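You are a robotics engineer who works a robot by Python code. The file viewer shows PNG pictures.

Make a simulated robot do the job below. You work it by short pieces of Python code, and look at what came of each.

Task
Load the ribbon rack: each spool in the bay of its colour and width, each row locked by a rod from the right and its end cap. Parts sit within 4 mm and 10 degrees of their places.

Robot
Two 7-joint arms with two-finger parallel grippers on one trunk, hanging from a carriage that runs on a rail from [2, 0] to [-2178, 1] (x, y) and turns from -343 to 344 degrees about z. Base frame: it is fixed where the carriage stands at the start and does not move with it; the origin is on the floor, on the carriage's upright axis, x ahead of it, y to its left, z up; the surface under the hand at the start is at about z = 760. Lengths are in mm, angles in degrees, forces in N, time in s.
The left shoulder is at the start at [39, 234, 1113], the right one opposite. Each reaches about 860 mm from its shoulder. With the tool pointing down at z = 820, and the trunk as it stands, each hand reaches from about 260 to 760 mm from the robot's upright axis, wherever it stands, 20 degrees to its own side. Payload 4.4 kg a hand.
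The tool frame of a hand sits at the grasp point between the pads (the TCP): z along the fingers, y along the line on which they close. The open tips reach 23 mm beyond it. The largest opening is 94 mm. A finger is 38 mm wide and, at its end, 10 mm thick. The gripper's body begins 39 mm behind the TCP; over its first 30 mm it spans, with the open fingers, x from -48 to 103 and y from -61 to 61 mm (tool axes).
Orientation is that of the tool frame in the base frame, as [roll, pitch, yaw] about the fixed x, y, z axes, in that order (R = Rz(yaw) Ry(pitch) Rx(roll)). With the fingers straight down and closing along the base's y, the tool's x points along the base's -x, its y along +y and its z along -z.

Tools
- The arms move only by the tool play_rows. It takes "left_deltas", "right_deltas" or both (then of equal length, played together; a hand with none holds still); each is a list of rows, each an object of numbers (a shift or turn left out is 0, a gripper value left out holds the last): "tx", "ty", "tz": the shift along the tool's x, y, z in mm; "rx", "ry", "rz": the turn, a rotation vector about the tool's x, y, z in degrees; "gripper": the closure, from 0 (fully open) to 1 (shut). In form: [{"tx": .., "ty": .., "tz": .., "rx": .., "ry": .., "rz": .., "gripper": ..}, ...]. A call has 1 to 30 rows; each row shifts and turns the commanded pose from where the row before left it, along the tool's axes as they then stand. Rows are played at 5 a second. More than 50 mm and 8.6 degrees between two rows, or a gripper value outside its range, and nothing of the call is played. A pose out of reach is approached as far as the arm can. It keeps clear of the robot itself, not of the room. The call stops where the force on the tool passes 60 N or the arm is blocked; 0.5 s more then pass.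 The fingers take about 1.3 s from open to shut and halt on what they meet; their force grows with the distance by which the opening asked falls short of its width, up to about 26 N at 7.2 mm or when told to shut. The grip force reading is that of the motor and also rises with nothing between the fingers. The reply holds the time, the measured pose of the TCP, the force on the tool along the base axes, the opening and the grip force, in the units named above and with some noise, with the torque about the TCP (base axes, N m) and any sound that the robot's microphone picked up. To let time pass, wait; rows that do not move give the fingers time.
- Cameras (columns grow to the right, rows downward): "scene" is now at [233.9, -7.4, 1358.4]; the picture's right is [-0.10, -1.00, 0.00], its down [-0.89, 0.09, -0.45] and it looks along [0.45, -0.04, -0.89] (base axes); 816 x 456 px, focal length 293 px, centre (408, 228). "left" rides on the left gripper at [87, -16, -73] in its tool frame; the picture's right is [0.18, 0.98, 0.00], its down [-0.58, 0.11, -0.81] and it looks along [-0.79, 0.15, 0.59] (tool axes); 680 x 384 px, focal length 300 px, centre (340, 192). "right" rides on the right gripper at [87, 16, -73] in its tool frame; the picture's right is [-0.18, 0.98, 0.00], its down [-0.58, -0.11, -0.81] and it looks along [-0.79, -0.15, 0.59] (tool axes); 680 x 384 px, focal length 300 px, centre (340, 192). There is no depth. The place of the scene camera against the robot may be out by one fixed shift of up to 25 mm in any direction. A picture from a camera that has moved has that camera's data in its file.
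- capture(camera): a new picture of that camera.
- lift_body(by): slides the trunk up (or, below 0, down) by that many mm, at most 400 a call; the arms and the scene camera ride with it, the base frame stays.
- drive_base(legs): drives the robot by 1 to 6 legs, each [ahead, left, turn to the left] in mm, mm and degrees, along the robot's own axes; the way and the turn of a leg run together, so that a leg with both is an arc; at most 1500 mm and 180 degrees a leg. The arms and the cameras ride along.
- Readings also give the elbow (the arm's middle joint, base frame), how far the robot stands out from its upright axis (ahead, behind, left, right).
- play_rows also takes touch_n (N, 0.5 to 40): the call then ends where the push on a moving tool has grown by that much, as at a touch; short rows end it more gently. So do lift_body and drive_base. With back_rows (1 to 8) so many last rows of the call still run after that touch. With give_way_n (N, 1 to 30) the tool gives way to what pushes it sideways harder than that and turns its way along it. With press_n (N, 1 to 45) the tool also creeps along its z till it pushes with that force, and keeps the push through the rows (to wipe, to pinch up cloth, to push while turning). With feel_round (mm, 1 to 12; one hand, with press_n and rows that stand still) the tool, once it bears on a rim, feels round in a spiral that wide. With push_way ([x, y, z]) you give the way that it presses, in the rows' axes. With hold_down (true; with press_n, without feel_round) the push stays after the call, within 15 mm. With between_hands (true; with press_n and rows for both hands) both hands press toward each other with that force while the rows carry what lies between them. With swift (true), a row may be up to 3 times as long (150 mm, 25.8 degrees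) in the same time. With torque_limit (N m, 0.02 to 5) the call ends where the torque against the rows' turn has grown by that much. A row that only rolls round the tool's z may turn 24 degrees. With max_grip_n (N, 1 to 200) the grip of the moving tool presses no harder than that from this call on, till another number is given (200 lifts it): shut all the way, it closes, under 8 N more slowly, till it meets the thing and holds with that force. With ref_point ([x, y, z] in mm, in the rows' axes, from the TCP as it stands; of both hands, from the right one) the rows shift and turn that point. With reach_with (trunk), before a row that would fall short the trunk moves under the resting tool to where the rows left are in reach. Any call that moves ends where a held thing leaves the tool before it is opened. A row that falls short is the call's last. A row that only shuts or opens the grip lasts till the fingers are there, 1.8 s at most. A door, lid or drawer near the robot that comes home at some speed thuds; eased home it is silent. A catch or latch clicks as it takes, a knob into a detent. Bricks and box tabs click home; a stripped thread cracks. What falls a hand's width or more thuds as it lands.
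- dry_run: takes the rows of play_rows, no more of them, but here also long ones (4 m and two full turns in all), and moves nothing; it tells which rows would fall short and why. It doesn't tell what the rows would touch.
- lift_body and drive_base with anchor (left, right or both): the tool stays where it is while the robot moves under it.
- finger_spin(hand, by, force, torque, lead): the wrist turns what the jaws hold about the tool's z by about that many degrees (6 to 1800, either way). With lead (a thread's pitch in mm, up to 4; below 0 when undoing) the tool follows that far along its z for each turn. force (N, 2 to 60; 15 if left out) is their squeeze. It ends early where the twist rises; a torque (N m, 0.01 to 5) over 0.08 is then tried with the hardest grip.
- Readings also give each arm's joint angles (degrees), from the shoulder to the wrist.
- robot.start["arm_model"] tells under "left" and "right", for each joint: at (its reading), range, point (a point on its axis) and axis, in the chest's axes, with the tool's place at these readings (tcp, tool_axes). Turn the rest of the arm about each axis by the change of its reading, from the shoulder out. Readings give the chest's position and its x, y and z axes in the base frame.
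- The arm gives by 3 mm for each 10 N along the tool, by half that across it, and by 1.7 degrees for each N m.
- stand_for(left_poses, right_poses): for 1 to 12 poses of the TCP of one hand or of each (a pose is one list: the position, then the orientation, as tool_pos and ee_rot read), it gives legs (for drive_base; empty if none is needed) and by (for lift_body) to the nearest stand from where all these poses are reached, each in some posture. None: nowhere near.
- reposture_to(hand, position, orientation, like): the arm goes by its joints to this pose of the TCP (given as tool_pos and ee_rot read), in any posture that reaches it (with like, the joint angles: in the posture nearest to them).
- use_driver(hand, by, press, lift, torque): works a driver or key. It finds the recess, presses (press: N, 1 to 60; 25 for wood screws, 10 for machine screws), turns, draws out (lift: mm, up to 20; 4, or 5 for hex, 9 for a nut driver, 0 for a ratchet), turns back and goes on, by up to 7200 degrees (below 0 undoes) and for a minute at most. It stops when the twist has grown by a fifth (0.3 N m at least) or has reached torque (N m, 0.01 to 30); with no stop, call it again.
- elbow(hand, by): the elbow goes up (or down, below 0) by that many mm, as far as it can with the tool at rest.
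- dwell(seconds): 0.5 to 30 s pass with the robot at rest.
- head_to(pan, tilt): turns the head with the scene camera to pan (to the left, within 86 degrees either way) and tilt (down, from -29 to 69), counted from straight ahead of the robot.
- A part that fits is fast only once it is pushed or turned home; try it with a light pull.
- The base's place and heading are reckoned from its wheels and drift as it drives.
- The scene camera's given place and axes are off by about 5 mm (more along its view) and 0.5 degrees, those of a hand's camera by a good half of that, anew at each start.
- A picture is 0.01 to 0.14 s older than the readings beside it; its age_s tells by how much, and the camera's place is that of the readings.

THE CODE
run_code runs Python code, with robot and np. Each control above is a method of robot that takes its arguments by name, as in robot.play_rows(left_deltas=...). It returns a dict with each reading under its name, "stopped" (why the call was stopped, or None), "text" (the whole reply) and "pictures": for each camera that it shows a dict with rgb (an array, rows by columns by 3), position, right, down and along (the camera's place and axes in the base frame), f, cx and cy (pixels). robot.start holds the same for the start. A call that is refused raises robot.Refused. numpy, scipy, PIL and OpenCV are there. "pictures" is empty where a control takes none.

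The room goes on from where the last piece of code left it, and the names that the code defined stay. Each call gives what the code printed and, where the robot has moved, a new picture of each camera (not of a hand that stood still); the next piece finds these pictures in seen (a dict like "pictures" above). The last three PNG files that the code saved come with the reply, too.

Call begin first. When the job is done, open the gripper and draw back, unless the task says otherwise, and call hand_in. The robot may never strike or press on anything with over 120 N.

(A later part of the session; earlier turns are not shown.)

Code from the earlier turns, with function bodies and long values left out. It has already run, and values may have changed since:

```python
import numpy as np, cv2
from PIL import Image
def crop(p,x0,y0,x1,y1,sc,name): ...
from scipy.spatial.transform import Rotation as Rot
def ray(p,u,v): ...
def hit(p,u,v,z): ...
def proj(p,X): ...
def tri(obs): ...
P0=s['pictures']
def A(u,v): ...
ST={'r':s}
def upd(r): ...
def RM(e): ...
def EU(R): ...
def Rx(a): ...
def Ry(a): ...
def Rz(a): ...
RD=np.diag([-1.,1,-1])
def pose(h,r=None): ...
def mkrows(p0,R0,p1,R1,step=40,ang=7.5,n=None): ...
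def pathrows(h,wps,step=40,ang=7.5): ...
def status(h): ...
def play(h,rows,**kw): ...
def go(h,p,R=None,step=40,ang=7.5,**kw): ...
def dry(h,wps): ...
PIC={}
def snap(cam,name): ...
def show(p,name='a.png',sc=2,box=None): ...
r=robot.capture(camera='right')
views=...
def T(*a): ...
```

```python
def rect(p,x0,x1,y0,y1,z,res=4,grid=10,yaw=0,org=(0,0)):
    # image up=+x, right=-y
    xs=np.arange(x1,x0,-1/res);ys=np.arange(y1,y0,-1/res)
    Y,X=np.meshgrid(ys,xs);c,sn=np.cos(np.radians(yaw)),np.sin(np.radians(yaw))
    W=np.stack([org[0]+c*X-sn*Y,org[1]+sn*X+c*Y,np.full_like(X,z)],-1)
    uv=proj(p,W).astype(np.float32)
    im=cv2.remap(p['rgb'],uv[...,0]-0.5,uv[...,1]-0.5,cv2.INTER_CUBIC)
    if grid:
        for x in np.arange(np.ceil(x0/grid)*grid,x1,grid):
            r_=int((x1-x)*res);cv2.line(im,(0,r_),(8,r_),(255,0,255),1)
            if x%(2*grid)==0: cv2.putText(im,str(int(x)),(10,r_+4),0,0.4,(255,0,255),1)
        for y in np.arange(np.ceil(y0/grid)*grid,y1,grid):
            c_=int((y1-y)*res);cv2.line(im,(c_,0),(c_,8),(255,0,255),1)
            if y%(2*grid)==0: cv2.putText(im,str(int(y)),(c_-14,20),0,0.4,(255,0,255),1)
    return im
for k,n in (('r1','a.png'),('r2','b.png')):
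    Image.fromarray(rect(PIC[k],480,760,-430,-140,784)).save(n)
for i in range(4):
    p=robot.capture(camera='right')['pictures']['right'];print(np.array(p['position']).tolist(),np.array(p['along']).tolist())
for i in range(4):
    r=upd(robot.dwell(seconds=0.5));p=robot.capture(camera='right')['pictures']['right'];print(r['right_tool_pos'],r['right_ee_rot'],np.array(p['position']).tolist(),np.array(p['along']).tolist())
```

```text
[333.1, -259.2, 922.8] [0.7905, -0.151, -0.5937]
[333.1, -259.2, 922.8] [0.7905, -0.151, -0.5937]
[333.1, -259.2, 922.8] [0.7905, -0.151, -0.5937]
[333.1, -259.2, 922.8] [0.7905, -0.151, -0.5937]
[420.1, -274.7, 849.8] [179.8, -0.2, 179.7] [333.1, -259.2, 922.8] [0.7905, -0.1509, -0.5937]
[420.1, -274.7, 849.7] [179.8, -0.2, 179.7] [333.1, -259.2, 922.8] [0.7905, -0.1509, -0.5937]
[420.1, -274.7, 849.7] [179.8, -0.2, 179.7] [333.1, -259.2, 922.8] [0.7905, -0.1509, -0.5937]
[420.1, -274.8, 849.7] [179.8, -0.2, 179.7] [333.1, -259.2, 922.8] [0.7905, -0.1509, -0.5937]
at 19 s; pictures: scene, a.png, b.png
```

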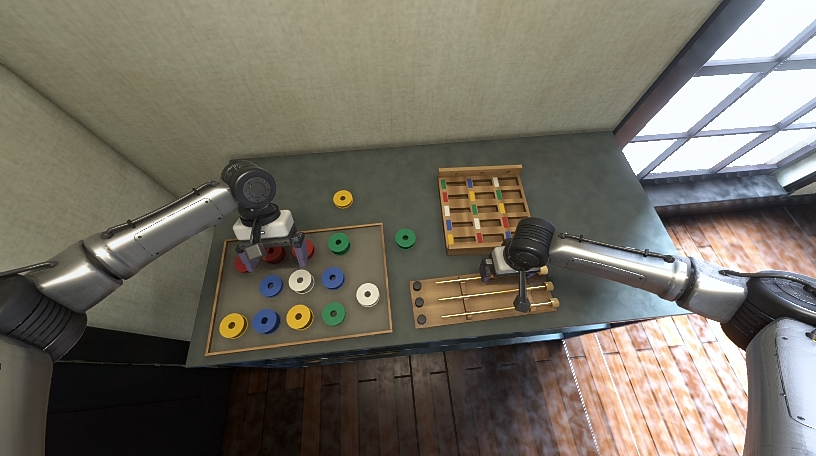

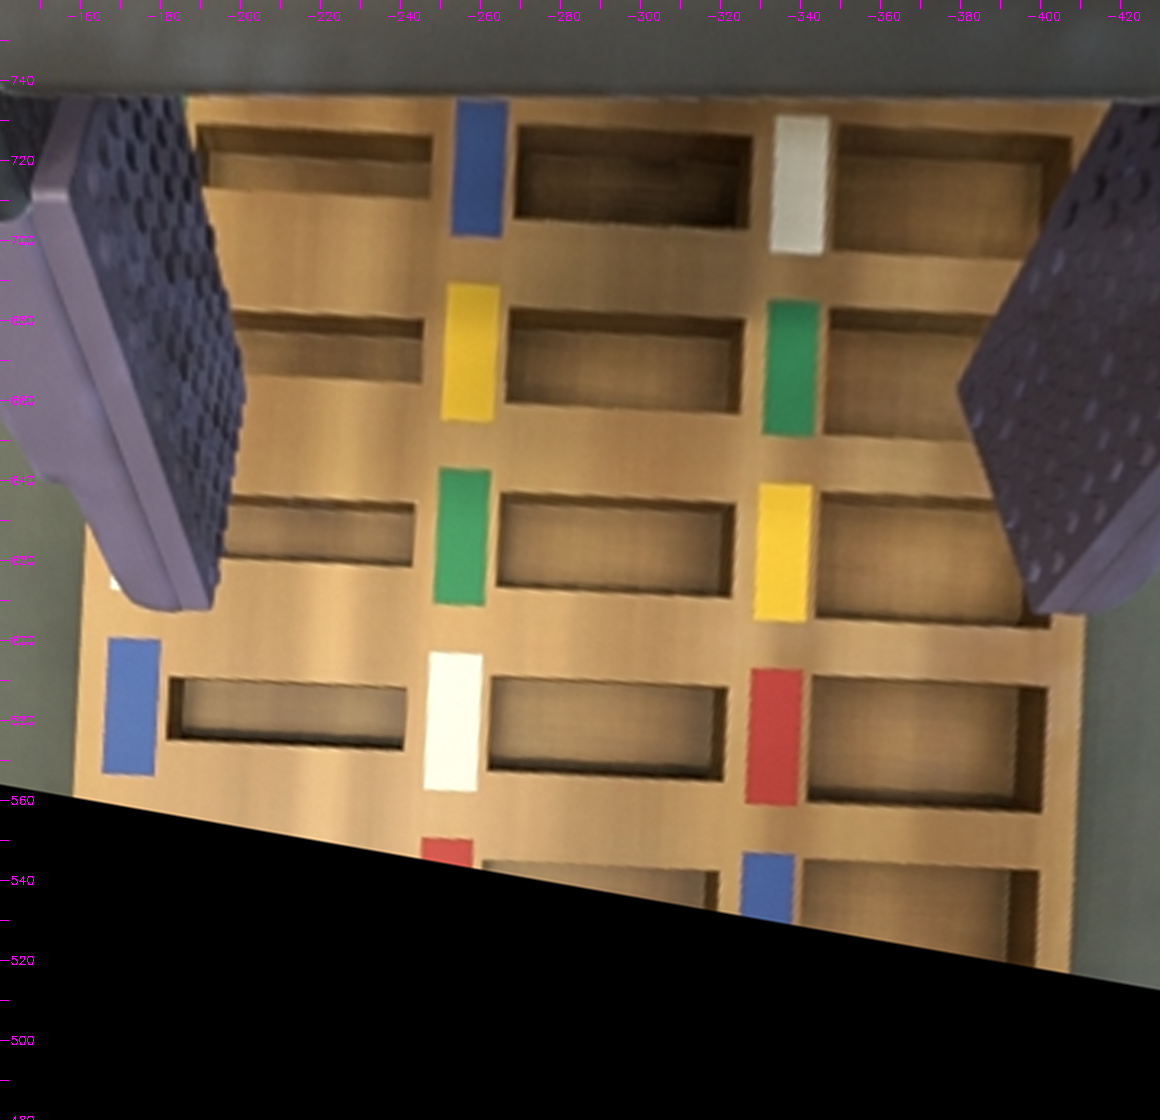

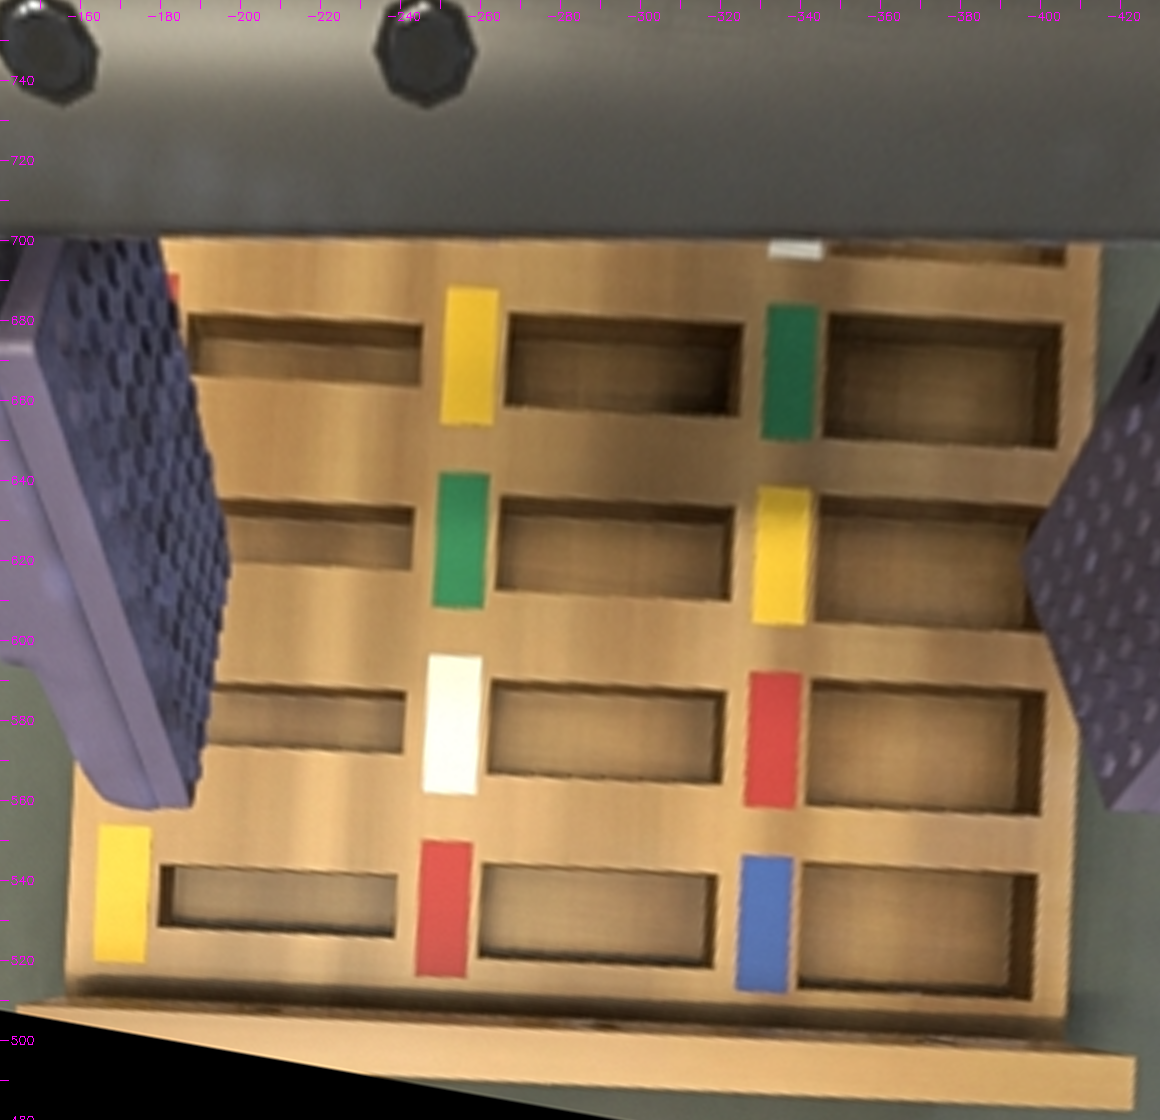

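```python
from scipy.optimize import least_squares
from scipy.ndimage import map_coordinates, gaussian_filter
MASK={}
def mkmask(polys):
    m=np.ones((384,680),np.uint8)
    for P in polys: cv2.fillPoly(m,[np.array(P,np.int32)],0)
    return cv2.erode(m,np.ones((9,9),np.uint8),borderValue=0)
MASK['right']=mkmask([[(190,117),(212,116),(250,173),(236,243),(462,220),(443,150),(453,76),(485,75),(515,115),(548,182),(560,182),(576,218),(570,384),(88,384),(108,255),(125,222),(160,160)]])
MASK['left']=mkmask([[(197,83),(226,85),(236,155),(216,228),(441,246),(426,180),(463,124),(485,125),(530,228),(548,232),(558,265),(572,384),(100,384),(98,275),(106,215),(122,188),(165,120)]])
CAL={'right':np.zeros(8),'left':np.zeros(8),'scene':np.zeros(8)}
def camfr(p,c=None):
    c=CAL[p.get('cam','scene')] if c is None else c
    Rc=np.stack([p['right'],p['down'],p['along']],1);U,_,Vt=np.linalg.svd(Rc);Rc=U@Vt
    o=np.array(p['position'],float)+Rc@c[3:6]
    return o,Rc@Rot.from_rotvec(c[:3],degrees=True).as_matrix(),p['f']+c[6],c[7]
def cproj(p,X,c=None):
    o,Rc,f,k=camfr(p,c);Q=(np.asarray(X,float)-o)@Rc
    xy=Q[...,:2]/Q[...,2:3];xy=xy*(1+k*(xy**2).sum(-1,keepdims=True))
    return xy*f+[p['cx'],p['cy']]
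def cray(p,u,v,c=None):
    o,Rc,f,k=camfr(p,c);d=np.array([u-p['cx'],v-p['cy']])/f;x=d.copy()
    for i in range(8): x=d/(1+k*(x@x))
    d=Rc@np.array([x[0],x[1],1]);return o,d/np.linalg.norm(d)
def chit(p,u,v,z):
    o,d=cray(p,u,v);return o+d*(z-o[2])/d[2]
def ctri(obs):
    A_=np.zeros((3,3));b=np.zeros(3)
    for p,u,v in obs:
        o,d=cray(p,u,v);M=np.eye(3)-np.outer(d,d);A_+=M;b+=M@o
    X=np.linalg.solve(A_,b)
    return X,[np.round(cproj(p,X)-[u,v],1).tolist() for p,u,v in obs]
def findedges(p,uv,nrm,w=4,mask=None,thr=12):
    # returns matched points and validity
    im=p.setdefault('fl',p['rgb'].astype(np.float32))
    ts=np.arange(-w,w+.01,.25)
    S=uv[:,None,:]+nrm[:,None,:]*ts[None,:,None]
    tg=np.stack([-nrm[:,1],nrm[:,0]],1)
    prof=0
    for dt in(-0.8,0,0.8):
        S2=S+tg[:,None,:]*dt
        prof=prof+np.stack([map_coordinates(im[...,ch],[S2[...,1]-.5,S2[...,0]-.5],order=1,mode='nearest') for ch in range(3)],-1)/3
    prof=gaussian_filter(prof,(0,2,0),mode='nearest')
    g=np.linalg.norm(np.gradient(prof,axis=1),axis=2)*4
    gi=g*np.exp(-.5*(ts/(w*1.0))**2)
    i=gi.argmax(1);ok=(i>1)&(i<len(ts)-2);i=np.clip(i,1,len(ts)-2);ar=np.arange(len(i))
    a,b,c=g[ar,i-1],g[ar,i],g[ar,i+1];den=a-2*b+c
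    t=ts[i]+.25*np.clip(np.where(np.abs(den)>1e-6,.5*(a-c)/np.where(np.abs(den)>1e-6,den,1),0),-1,1)
    ok&=b>thr
    H,W=im.shape[:2];ok&=(uv[:,0]>4)&(uv[:,0]<W-4)&(uv[:,1]>4)&(uv[:,1]<H-4)
    if mask is not None: ok&=mask[np.clip(uv[:,1].astype(int),0,H-1),np.clip(uv[:,0].astype(int),0,W-1)]>0
    return uv+nrm*t[:,None],ok
# rack model: g=[x0,y0,z0,yaw,px,py,labdy,labL,labW]
def rk(g,L):
    return np.asarray(L,float)@Rz(g[3]).T+g[:3]
def labpts(g):
    P=[];D=[]
    for j in(1,0,-1):
        for i in range(-2,3):
            cx,cy=i*g[4],j*g[5]+g[6]
            for t in np.linspace(-.38,.38,6):
                for sg in(-1,1): P.append([cx+t*g[7],cy+sg*g[8]/2,0]);D.append([1,0,0])
            for t in np.linspace(-.25,.25,3):
                for sg in(-1,1): P.append([cx+sg*g[7]/2,cy+t*g[8],0]);D.append([0,1,0])
    return rk(g,P),np.array(D)@Rz(g[3]).T
def assoc(p,X,D,w,c=None,mask='auto',thr=12):
    uv=cproj(p,X,c);t=cproj(p,X+D*.1,c)-uv;t/=np.linalg.norm(t,axis=1,keepdims=True);n=np.stack([-t[:,1],t[:,0]],1)
    m,ok=findedges(p,uv,n,w,MASK.get(p['cam']) if isinstance(mask,str) else mask,thr)
    return m,n,ok
G=np.array([622.5,-294,784,-2.5,46,80,38.5,34,13.])
def fitrack(names,g,cal,free_c,ws=(3,2.5,2),free_g=range(9),verbose=True):
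    g=g.copy();cal=cal.copy();free_g=list(free_g);free_c=list(free_c)
    for w in ws:
        X,D=labpts(g);ob={k:assoc(PIC[k],X,D,w,cal) for k in names}
        def un(x):
            g2=g.copy();c2=cal.copy();g2[free_g]=x[:len(free_g)];c2[free_c]=x[len(free_g):];return g2,c2
        def res(x,split=False):
            g2,c2=un(x);X,_=labpts(g2);out=[]
            for k in names:
                m,n,ok=ob[k];out.append((((cproj(PIC[k],X,c2)-m)*n).sum(1))[ok])
            if split: return out
            return np.concatenate(out+[c2/np.array([.5,.5,.5,3,3,3,3,.05])])
        o=least_squares(res,np.r_[g[free_g],cal[free_c]],loss='soft_l1',f_scale=.3,x_scale='jac')
        g,cal=un(o.x)
    if verbose: print([(k,len(e),round(float(np.median(np.abs(e))*1.48),2)) for k,e in zip(names,res(o.x,True))])
    return g,cal
np.set_printoptions(precision=2)
names=['r1','r2','r3','r4','r5']
for fc in ([],range(6),range(8)):
    g,c=fitrack(names,G,np.zeros(8),fc,ws=(4,3,2.5,2));print(g,np.round(c,3).tolist())
```

```text
[('r1', 163, 0.3), ('r2', 158, 0.44), ('r3', 152, 0.4), ('r4', 106, 0.64), ('r5', 100, 0.79)]
[  933.44  6340.91   784.05    -2.67    46.27    80.26 -6604.56    34.32    15.2 ] [0.0, 0.0, 0.0, 0.0, 0.0, 0.0, 0.0, 0.0]
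[('r1', 167, 0.21), ('r2', 158, 0.41), ('r3', 151, 0.29), ('r4', 113, 0.26), ('r5', 105, 1.58)]
[ 611.6  -620.16  788.02   -2.23   46.4    80.58  365.72   34.28   15.29] [-0.556, -0.222, -0.609, 2.9, -0.481, -5.229, 0.0, 0.0]
[('r1', 166, 0.22), ('r2', 157, 0.41), ('r3', 153, 0.36), ('r4', 113, 0.26), ('r5', 105, 1.57)]
[ 648.37  329.46  787.8    -2.2    46.36   80.48 -584.72   34.26   15.26] [-0.616, -0.257, -0.644, 3.053, -0.816, -5.535, 1.361, -0.004]
at 19 s; pictures: none, as the robot has not moved
```

```python
def labobs(p,g,cal,w):
    im=p.setdefault('fl',p['rgb'].astype(np.float32));mask=MASK[p['cam']]
    X,D=labpts(g);n_=len(X)//15
    uv=cproj(p,X,cal);t=cproj(p,X+D*.1,cal)-uv;t/=np.linalg.norm(t,axis=1,keepdims=True);n=np.stack([-t[:,1],t[:,0]],1)
    M=uv.copy();OK=np.zeros(len(X),bool)
    def samp(S): return np.stack([map_coordinates(im[...,ch],[S[...,1]-.5,S[...,0]-.5],order=1,mode='nearest') for ch in range(3)],-1)
    def vis(S): 
        return (S[...,0]>3)&(S[...,0]<677)&(S[...,1]>3)&(S[...,1]<381)&(mask[np.clip(S[...,1].astype(int),0,383),np.clip(S[...,0].astype(int),0,679)]>0)
    ts=np.arange(-w-2,w+2.01,.1)
    for l in range(15):
        sl=slice(l*n_,(l+1)*n_);C=X[sl].mean(0);cu=cproj(p,C,cal)
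        if not vis(cu): continue
        ex=Rz(g[3])@[1,0,0]
        lc=np.median(samp(cproj(p,C+np.outer(np.linspace(-8,8,9),ex),cal)),0)
        wu=cproj(p,C+np.outer([-23,23],ex),cal);wu=wu[vis(wu)]
        if len(wu)==0: continue
        wc=samp(wu).mean(0)
        if not(wc[0]>wc[1]>wc[2]): continue
        d=lc-wc;wn=wc/np.linalg.norm(wc);dp=d-(d@wn)*wn   # component insensitive to wood shading
        if np.linalg.norm(dp)<20: continue
        for q in range(sl.start,sl.stop):
            if not vis(uv[q]): continue
            nn=n[q]*np.sign(n[q]@(uv[q]-cu));n[q]=nn
            a=(samp(uv[q]+ts[:,None]*nn)-wc)@dp/(d@dp)
            k=np.where((a[:-1]>=.5)&(a[1:]<.5))[0]
            if len(k)!=1: continue
            k=k[0];tt=ts[k]+.1*(a[k]-.5)/(a[k]-a[k+1])
            if abs(tt)<=w: M[q]=uv[q]+nn*tt;OK[q]=True
    return M,n,OK
def fitrack(names,g,cal,free_c,ws=(4,3,2),free_g=(0,1,2,3,4,5,7,8),verbose=True,PP=None):
    PP=PP or PIC
    g=g.copy();cal=cal.copy();free_g=list(free_g);free_c=list(free_c)
    for w in ws:
        ob={k:labobs(PP[k],g,cal,w) for k in names}
        def un(x):
            g2=g.copy();c2=cal.copy();g2[free_g]=x[:len(free_g)];c2[free_c]=x[len(free_g):];return g2,c2
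        def res(x,split=False):
            g2,c2=un(x);X,_=labpts(g2);out=[]
            for k in names:
                m,n,ok=ob[k];out.append((((cproj(PP[k],X,c2)-m)*n).sum(1))[ok])
            if split: return out
            return np.concatenate(out+[c2/np.array([.5,.5,.5,3,3,3,3,.05])])
        o=least_squares(res,np.r_[g[free_g],cal[free_c]],loss='soft_l1',f_scale=.3,x_scale='jac')
        g,cal=un(o.x)
    if verbose: print([(k,len(e),round(float(np.median(np.abs(e))*1.48),2)) for k,e in zip(names,res(o.x,True))])
    return g,cal
for fc in ([],range(6),range(8)):
    g,c=fitrack(names,G,np.zeros(8),fc);print(g,np.round(c,3).tolist())
# same, but with camera pose built from tool readings
def fromtool(p):
    q=dict(p);sg=1 if p['cam']=='right' else -1
    Rm=np.array([[-.1843*sg,.9829,0],[-.5814,-.109*sg,-.8063],[-.7925,-.1486*sg,.5915]]).T
    Rc=p['tR']@Rm;q['position']=p['tp']+p['tR']@[87.3,16*sg,-73.1];q['right'],q['down'],q['along']=Rc.T;return q
PT={k:fromtool(PIC[k]) for k in names}
for fc in ([],range(6),range(8)):
    g,c=fitrack(names,G,np.zeros(8),fc,PP=PT);print(g,np.round(c,3).tolist())
```

```text
[('r1', 136, 0.42), ('r2', 162, 0.42), ('r3', 146, 0.38), ('r4', 85, 0.44), ('r5', 66, 1.97)]
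[ 623.45 -293.77  784.44   -2.65   46.15   80.26   38.5    33.8    12.81] [0.0, 0.0, 0.0, 0.0, 0.0, 0.0, 0.0, 0.0]
[('r1', 137, 0.3), ('r2', 161, 0.61), ('r3', 147, 0.34), ('r4', 108, 0.2), ('r5', 92, 1.46)]
[ 624.37 -292.29  787.16   -2.06   46.2    80.42   38.5    33.93   12.85] [-0.59, 0.028, -0.683, 1.656, -1.161, -3.351, 0.0, 0.0]
[('r1', 137, 0.31), ('r2', 161, 0.56), ('r3', 147, 0.35), ('r4', 108, 0.23), ('r5', 92, 1.44)]
[ 624.45 -292.35  787.05   -2.05   46.19   80.36   38.5    33.93   12.85] [-0.647, -0.007, -0.703, 1.822, -1.445, -4.044, 1.392, -0.003]
[('r1', 136, 0.44), ('r2', 160, 0.51), ('r3', 147, 0.52), ('r4', 99, 0.34), ('r5', 78, 0.75)]
[ 623.2  -294.63  784.41   -2.72   45.9    80.28   38.5    33.8    12.82] [0.0, 0.0, 0.0, 0.0, 0.0, 0.0, 0.0, 0.0]
[('r1', 136, 0.36), ('r2', 161, 0.39), ('r3', 147, 0.36), ('r4', 108, 0.31), ('r5', 91, 0.44)]
[ 625.46 -293.19  790.38   -2.63   45.65   79.62   38.5    33.58   12.74] [-0.021, 0.05, -0.062, 1.456, 4.132, -2.694, 0.0, 0.0]
[('r1', 136, 0.35), ('r2', 161, 0.38), ('r3', 147, 0.35), ('r4', 108, 0.32), ('r5', 91, 0.42)]
[ 625.43 -293.13  790.44   -2.64   45.65   79.64   38.5    33.56   12.74] [0.012, 0.087, -0.042, 1.307, 4.307, -2.705, -0.359, 0.003]
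at 19 s; pictures: none, as the robot has not moved
```

```python
def settle(): return upd(robot.dwell(seconds=0.6))
def view(h,k,p,R,check=True):
    if check:
        t=dry(h,[(p,R)])
        if 'every row' not in t: print(k,t);return None
    go(h,p,R);settle();return snap(h,k)
view('right','c1',[380,-120,850],Rz(45)@RD);status('right')
view('right','c2',[380,-100,835],Rz(90)@Ry(0)@RD);status('right')
view('right','c3',[380,-100,870],Rz(90)@Ry(25)@RD);status('right')
show(PIC['c1'],'a.png');show(PIC['c2'],'b.png');show(PIC['c3'],'c.png')
```

```text
right pos [379.0, -119.8, 848.6] rot [-179.9, 0.2, -135.0] F [0.1, -0.8, 0.5] T [-0.03, 0.03, 0.02] gap 93.9 gf 0.0 
   q [57.5, 35.9, -95.1, 113.2, 55.4, -79.3, 36.9] elb [308.2, -429.7, 1090.0] t 21.7
right pos [379.0, -99.7, 835.8] rot [-180.0, -0.4, -90.1] F [-0.6, 0.4, 0.3] T [0.0, -0.01, -0.02] gap 93.9 gf 0.0 
   q [62.8, 31.5, -103.5, 110.1, 57.4, -74.2, -3.7] elb [332.3, -404.5, 1102.4] t 24.1
right pos [380.3, -99.9, 870.4] rot [179.8, -24.7, -89.7] F [0.0, 0.7, -0.1] T [-0.02, 0.02, -0.04] gap 93.9 gf 0.1 
   q [69.4, 20.8, -108.2, 107.0, 64.5, -97.5, 3.2] elb [373.6, -339.2, 1124.8] t 25.9
at 26 s; pictures: scene, right, a.png, b.png, c.png
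```

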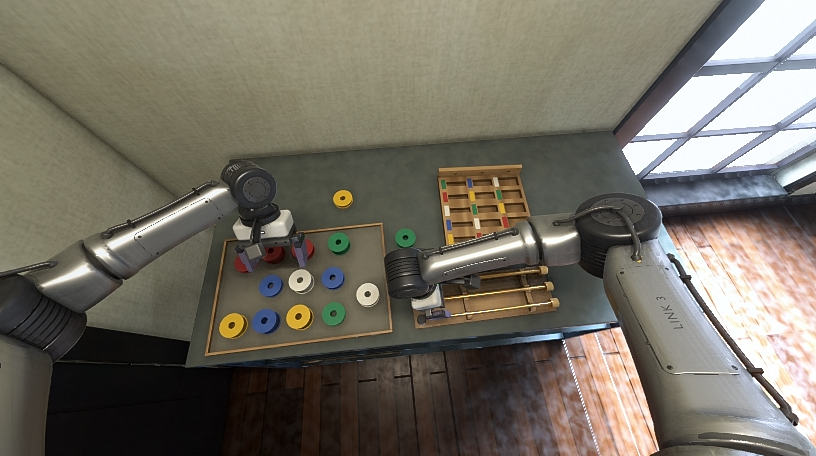

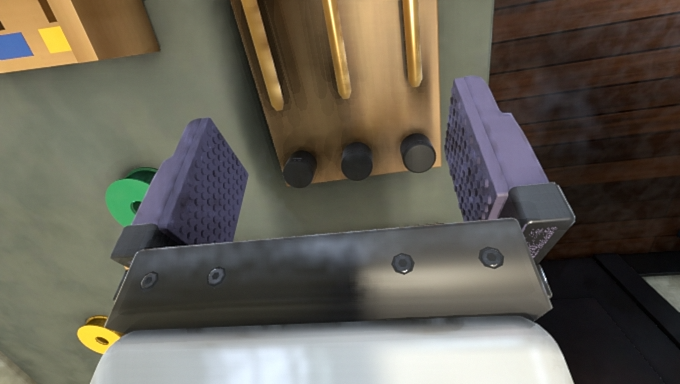

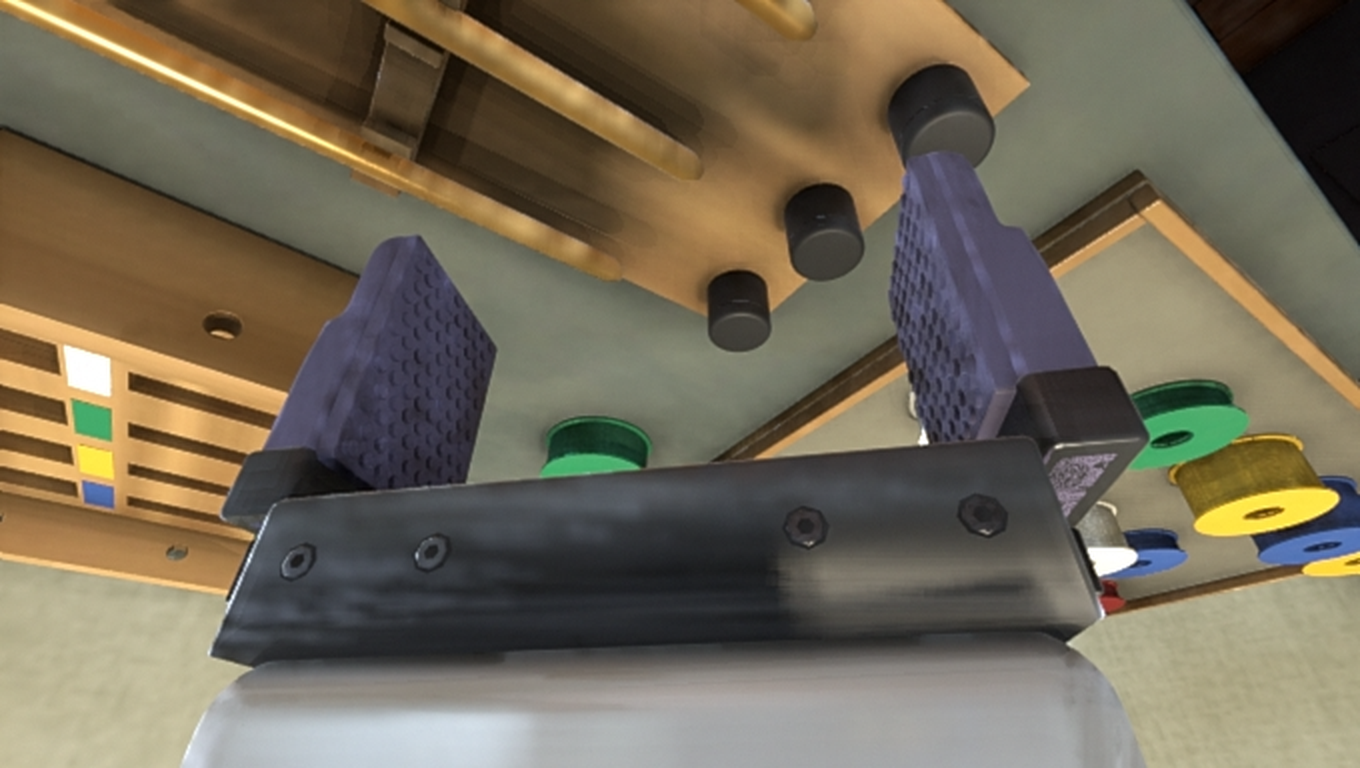

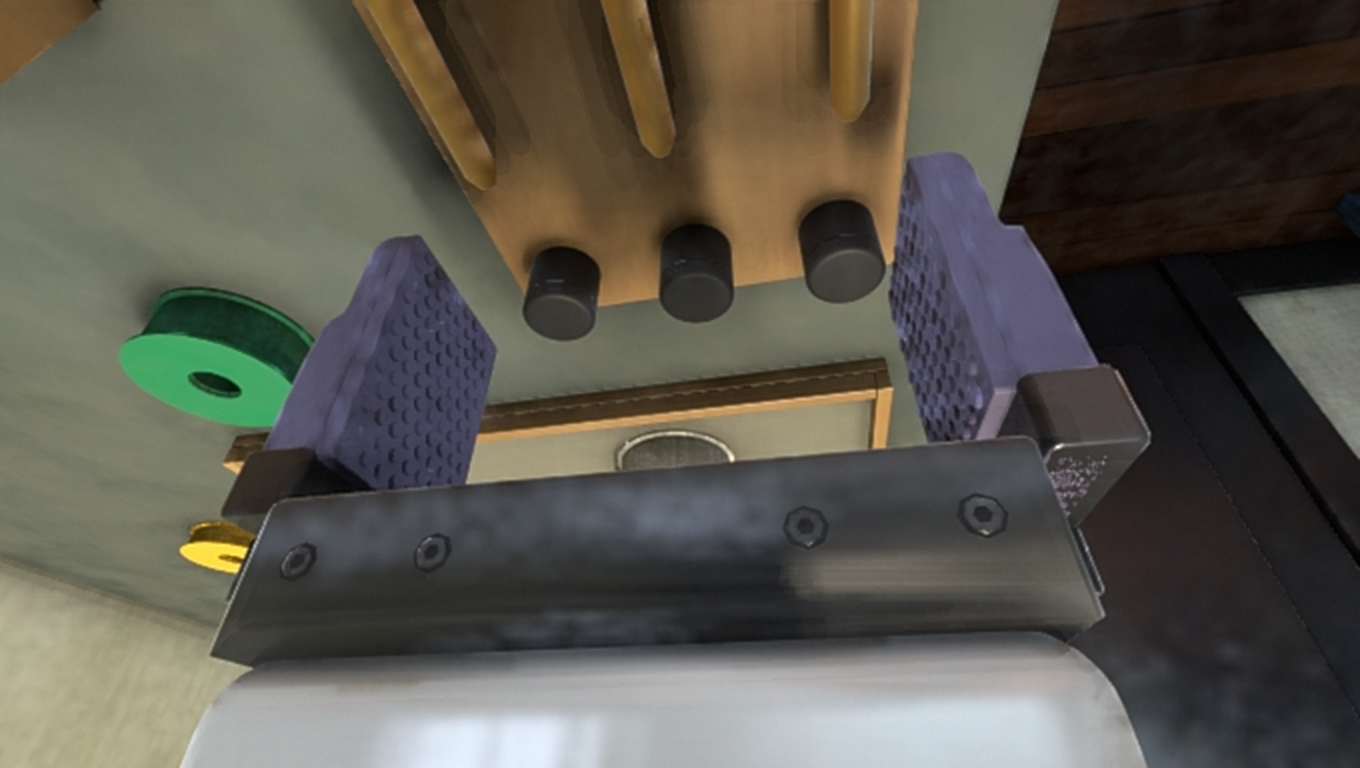

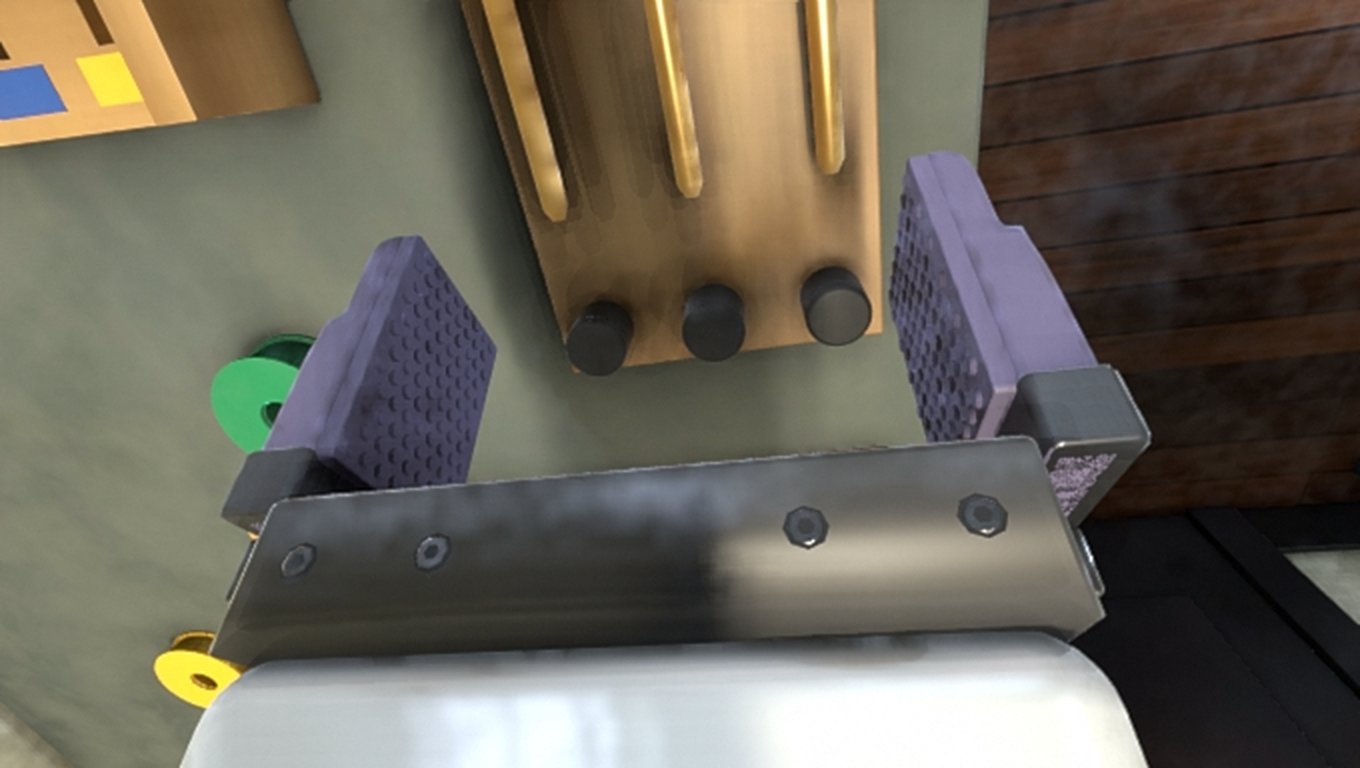

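```python
go('right',[450,-200,930],Rz(90)@Ry(15)@RD)
V={'r7':([600,-290,910],Rz(90)@Ry(20)@RD),'r8':([620,-340,880],Rz(90)@Ry(10)@RD),'r9':([600,-350,900],Rz(60)@Ry(0)@RD),'r10':([600,-260,900],Rz(120)@Ry(25)@RD),
'r11':([580,-260,880],Rz(0)@Ry(10)@RD),'r12':([590,-230,900],Rz(-60)@Ry(15)@RD),'r13':([610,-230,880],Rz(-90)@Ry(5)@RD)}
for k,(p,R) in V.items():
    view('right',k,p,R);status('right')
go('right',[560,-300,950],Rz(20)@RD)
show(PIC['r7'],'a.png');show(PIC['r8'],'b.png');show(PIC['r13'],'c.png')
```

```text
right pos [599.9, -291.8, 911.0] rot [-180.0, -20.2, -90.2] F [0.2, 0.0, 1.1] T [-0.02, 0.01, -0.02] gap 93.9 gf 0.0 
   q [77.7, 33.5, -103.6, 74.0, 70.5, -82.0, -43.2] elb [360.7, -417.1, 1190.4] t 29.4
right pos [618.2, -338.2, 879.1] rot [179.9, -9.7, -89.8] F [0.8, -0.2, 0.7] T [-0.01, -0.01, 0.0] gap 93.9 gf 0.0 
   q [73.0, 36.3, -98.7, 63.7, 76.7, -72.3, -57.7] elb [343.4, -430.3, 1168.9] t 30.9
right pos [600.4, -350.4, 898.6] rot [-179.9, -0.3, -119.9] F [0.5, -0.4, -0.4] T [-0.05, -0.02, 0.0] gap 93.9 gf 0.1 
   q [72.4, 43.5, -94.0, 70.5, 82.7, -70.9, -31.3] elb [316.7, -468.4, 1175.0] t 32.9
right pos [601.1, -261.2, 900.5] rot [-179.8, -25.0, -60.3] F [0.7, 1.2, 0.1] T [0.01, 0.01, -0.01] gap 93.9 gf 0.0 
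   q [79.2, 32.9, -108.6, 81.9, 59.9, -75.7, -59.8] elb [360.0, -411.6, 1190.3] t 35.6
right pos [580.9, -258.3, 880.4] rot [179.9, -10.0, -179.7] F [0.6, 0.2, -0.7] T [-0.02, 0.01, -0.01] gap 93.9 gf 0.0 
   q [66.9, 34.3, -87.0, 69.2, 81.5, -82.0, 35.0] elb [340.1, -421.3, 1139.7] t 40.1
right pos [589.1, -229.7, 898.9] rot [-179.9, -14.8, 119.8] F [1.0, 0.2, 0.1] T [0.03, 0.0, -0.01] gap 93.9 gf 0.0 
   q [65.3, 35.2, -81.1, 70.4, 88.0, -77.2, 92.3] elb [334.8, -426.3, 1130.3] t 42.9
right pos [610.0, -231.3, 879.6] rot [-179.8, -5.2, 90.1] F [-0.7, 0.1, 0.3] T [0.0, -0.02, 0.01] gap 93.9 gf 0.0 
   q [64.8, 32.7, -82.4, 68.9, 76.8, -73.8, 125.6] elb [340.5, -411.5, 1124.9] t 44.9
at 48 s; pictures: scene, right, a.png, b.png, c.png
```

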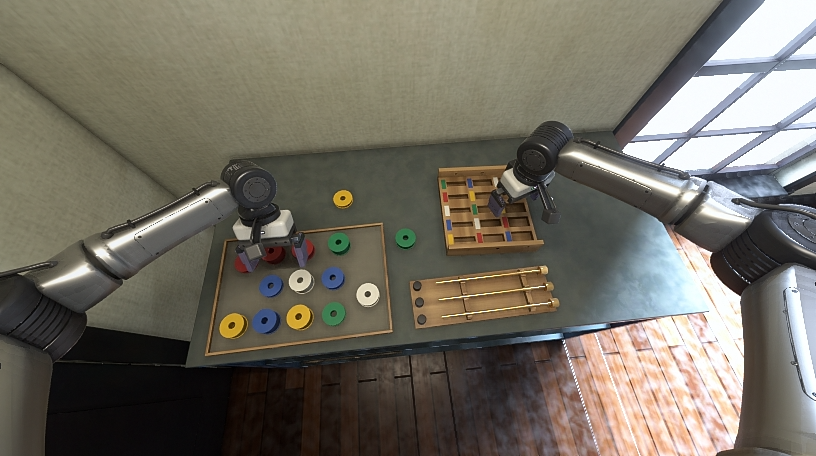

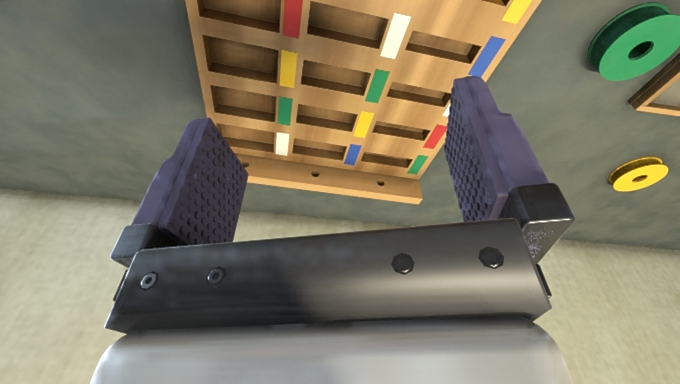

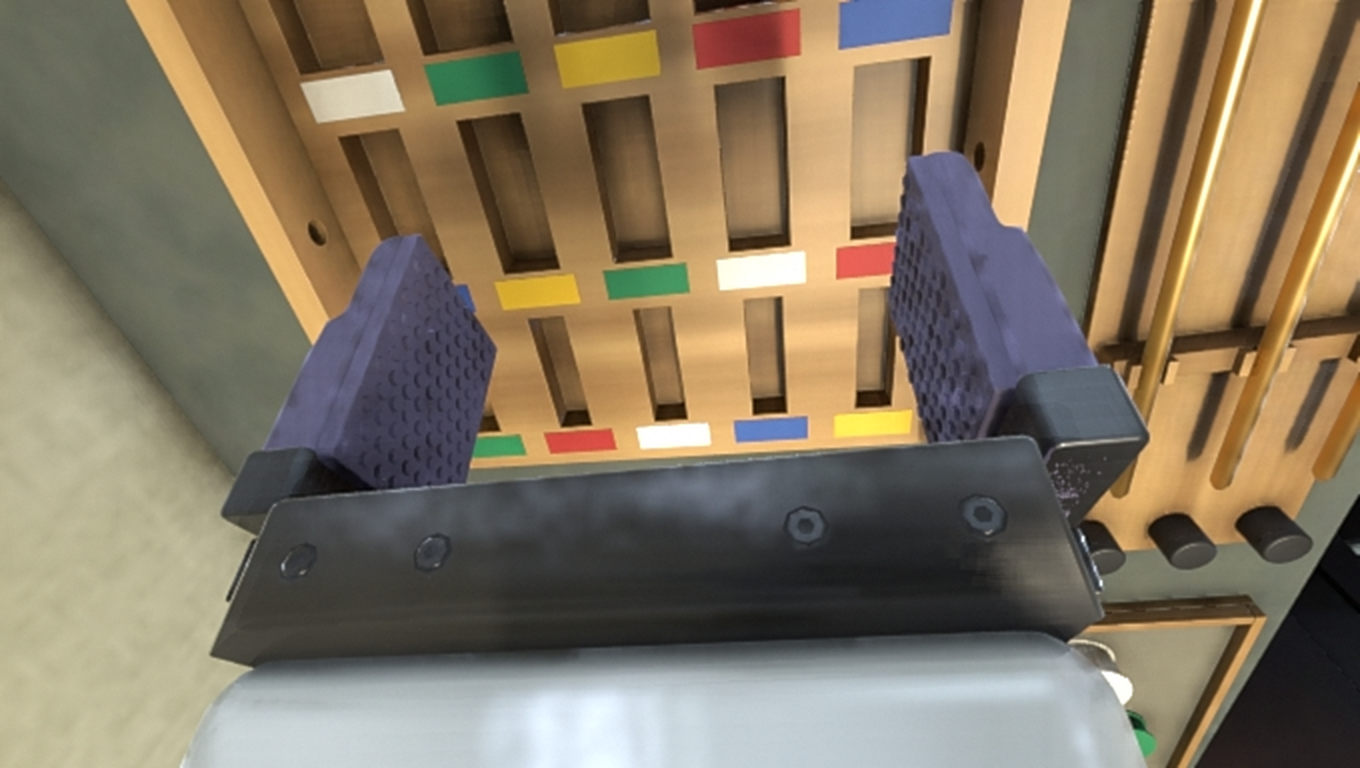

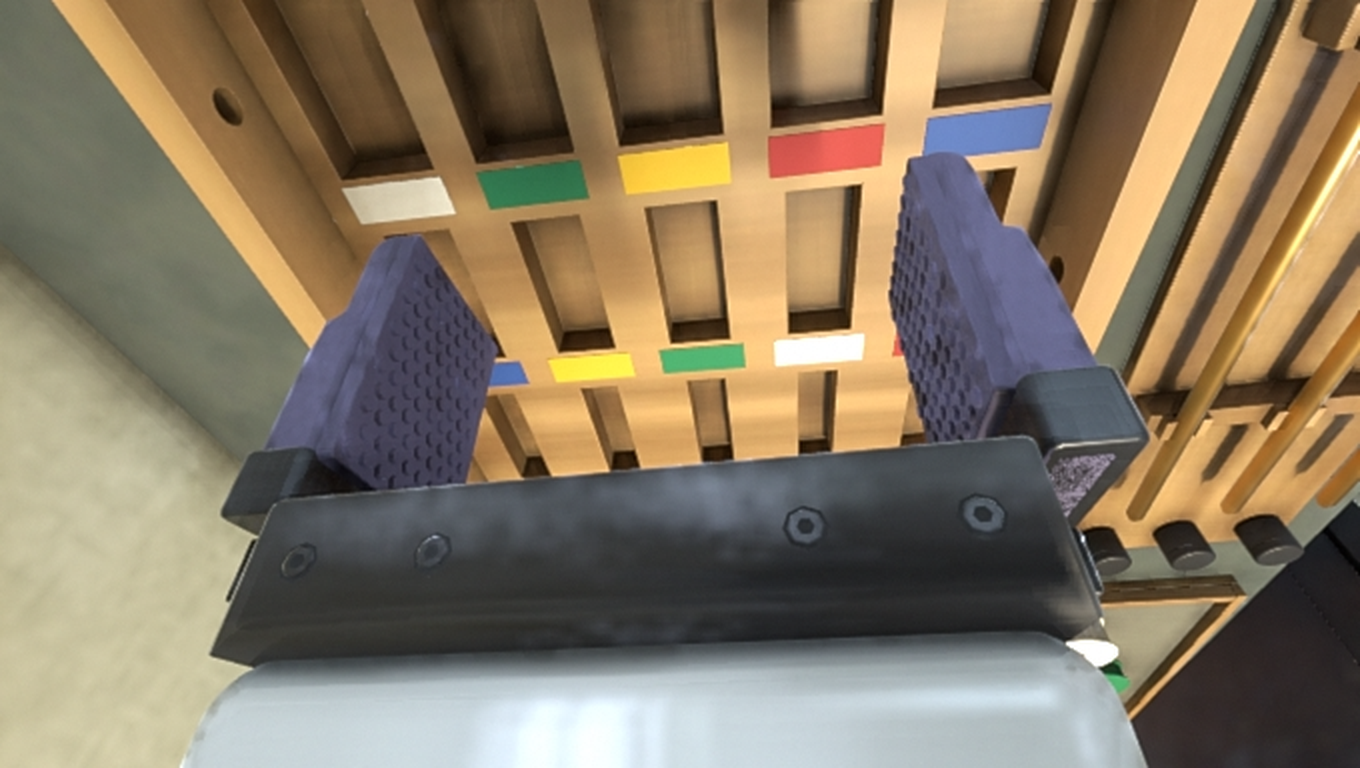

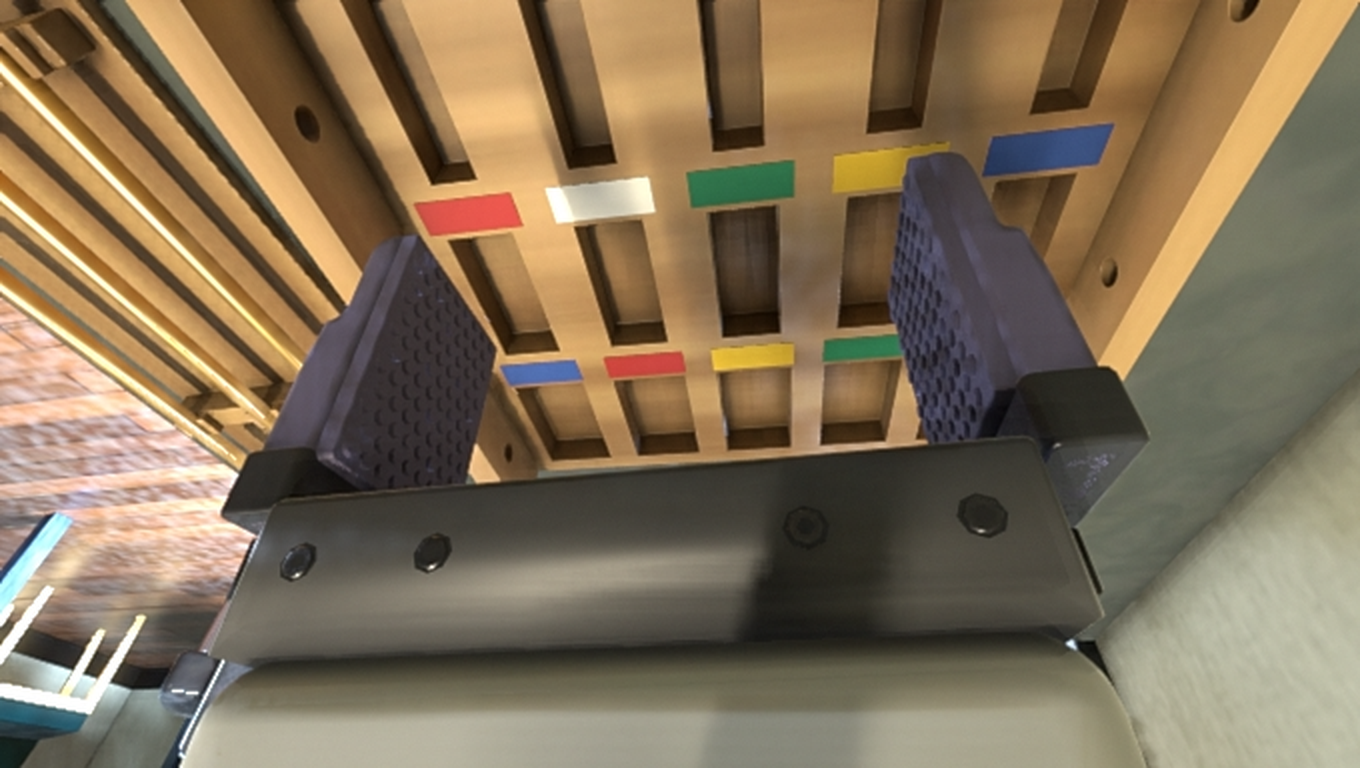

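```python
G=np.array([623.5,-294,784.5,-2.65,46,80,38.5,33.8,12.8])
def pnp(p,g=None,ws=(6,3,2),c0=None):
    g=G if g is None else g
    c=(CAL[p['cam']] if c0 is None else c0).copy();X,_=labpts(g)
    for w in ws:
        m,n,ok=labobs(p,g,c,w)
        def res(x):
            c2=c.copy();c2[:6]=x
            return (((cproj(p,X,c2)-m)*n).sum(1))[ok]
        o=least_squares(res,c[:6],loss='soft_l1',f_scale=.3,x_scale='jac');c[:6]=o.x
    return c,ok.sum(),np.median(np.abs(o.fun))*1.48,(m,n,ok)
names=['r%d'%i for i in (1,2,3,4,5,7,8,9,10,11,12,13)]
PN={}
for k in names:
    PN[k]=pnp(PIC[k]);print(k,PN[k][0][:6],PN[k][1],round(PN[k][2],2))
# joint intrinsics
X,_=labpts(G)
def res(x):
    out=[]
    g=G.copy();g[5]=x[2];g[7:9]=x[3:5];X,_=labpts(g)
    for i,k in enumerate(names):
        m,n,ok=PN[k][3];c=np.r_[x[5+6*i:11+6*i],x[:2]]
        out.append((((cproj(PIC[k],X,c)-m)*n).sum(1))[ok])
    return np.concatenate(out)
o=least_squares(res,np.r_[0,0,80,33.8,12.8,np.concatenate([PN[k][0][:6] for k in names])],loss='soft_l1',f_scale=.3,x_scale='jac')
print(o.x[:5].tolist(),np.median(np.abs(o.fun))*1.48)
```

```text
r1 [-0.58 -0.05 -0.05  0.06 -3.09  0.02] 136 0.31
r2 [-0.26 -0.18 -0.14  0.76 -0.83  0.09] 162 0.24
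r3 [-0.13 -0.13 -0.04  0.67 -0.25  0.47] 147 0.29
r4 [-0.24 -0.27 -0.16  2.24 -2.68 -0.58] 108 0.31
r5 [-0.38 -0.19 -0.02  2.74 -2.18 -0.65] 91 0.37
r7 [-0.3  -0.23 -0.14  4.24 -3.14 -1.78] 215 0.31
r8 [-0.13 -0.37 -0.13  3.87 -3.12 -1.43] 140 0.36
r9 [-0.2  -0.31 -0.18  2.72 -2.73 -3.25] 194 0.36
r10 [-0.08 -0.28 -0.15  4.51 -2.29 -1.19] 151 0.29
r11 [-0.27 -0.19 -0.13  0.24 -1.35 -0.46] 154 0.31
r12 [-0.14 -0.07 -0.08  1.6   0.55  0.52] 165 0.33
r13 [-0.15 -0.44 -0.16  2.88  0.17  2.32] 141 0.29
[-0.6933361450913877, -0.0028273040622622428, 80.09213084947807, 33.89186215084471, 12.921522158446194] 0.2919528392269644
at 48 s; pictures: none, as the robot has not moved
```

```python
G[7:9]=[33.9,12.9]
CAL['right'][6:]=[-0.6,-0.002]
for k in names: PN[k]=pnp(PIC[k])
def camrack(p,c):
    o,Rc,_,_=camfr(p,c);return Rz(G[3]).T@(o-G[:3]),Rz(G[3]).T@Rc
CR={k:camrack(PIC[k],PN[k][0]) for k in names}
def mount0(h):
    sg=1 if h=='right' else -1
    Rm=np.array([[-.1843*sg,.9829,0],[-.5814,-.109*sg,-.8063],[-.7925,-.1486*sg,.5915]]).T
    U,_,Vt=np.linalg.svd(Rm);return np.array([87.3,16*sg,-73.1]),U@Vt
def he(src,names,CR,h='right',fix=None):
    def res(x,sh=False):
        out=[]
        for k in names:
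            p=PIC[k] if src=='cam' else fromtool(PIC[k])
            o,Rc,_,_=camfr(p,np.r_[x[:6],0,0])
            Rk=Rz(x[9])@Rot.from_rotvec([x[10],x[11],0],degrees=True).as_matrix()
            o2=Rk@CR[k][0]+x[6:9];R2=Rk@CR[k][1]
            out.append(np.r_[o-o2,Rot.from_matrix(Rc@R2.T).as_rotvec(degrees=True)*6])
        if sh: return np.array(out)
        return np.r_[np.concatenate(out),x[3:6]/3,x[10:12]*10]
    o=least_squares(res,np.r_[np.zeros(6),G[:4],0,0])
    return o.x,res(o.x,True)
for src in('cam','tool'):
    x,e=he(src,names,CR);print(src,x);print(e/[1,1,1,6,6,6]);print(e.std(0)/[1,1,1,6,6,6])
```

```text
cam [  -0.23    0.03   -0.46    2.48   -0.45   -0.37  624.51 -291.6   785.51   -2.22   -0.02    0.07]
[[ 1.23  0.04  0.62 -0.01  0.29 -0.06]
 [-0.95 -0.24 -0.11  0.14 -0.03 -0.05]
 [ 0.09  0.73 -0.28 -0.14 -0.05  0.  ]
 [-0.01 -0.75  0.52  0.1   0.07  0.  ]
 [-0.12 -0.86  0.07 -0.15  0.1   0.  ]
 [ 0.44  0.21 -0.19 -0.07 -0.01 -0.03]
 [-0.4  -0.18  0.38  0.1  -0.02  0.08]
 [ 0.13  0.5  -0.71  0.02 -0.09  0.01]
 [-0.29 -0.01 -0.19  0.08  0.06 -0.01]
 [-0.06  0.57 -0.3  -0.03 -0.01 -0.05]
 [-0.05 -0.25 -0.58 -0.08  0.05 -0.06]
 [-0.    0.24  0.76 -0.04 -0.14  0.11]]
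[0.49 0.47 0.45 0.09 0.11 0.05]
tool [  -0.18   -0.18   -0.19    3.23    0.48   -2.19  624.21 -291.84  787.55   -2.58   -0.03    0.06]
[[ 0.1  -0.49 -0.26  0.01  0.2  -0.12]
 [-0.32 -0.87  0.56  0.01  0.06  0.14]
 [ 0.36  0.79 -0.7  -0.15 -0.07 -0.1 ]
 [-0.07 -0.86 -1.12  0.06  0.02 -0.01]
 [-0.02 -0.17  1.69 -0.08  0.16  0.03]
 [ 0.23 -0.16  1.6  -0.05 -0.04  0.02]
 [-0.72  0.57 -0.64  0.14  0.02  0.06]
 [ 0.18 -0.31 -1.49  0.15 -0.04  0.01]
 [-0.17  0.16  0.65 -0.07 -0.06 -0.11]
 [ 0.94  0.93  0.5  -0.07 -0.01  0.13]
 [ 0.04  0.78 -0.28 -0.05 -0.03 -0.05]
 [-0.55 -0.36 -0.52 -0.08 -0.13  0.03]]
[0.42 0.61 0.97 0.09 0.09 0.08]
at 48 s; pictures: none, as the robot has not moved
```

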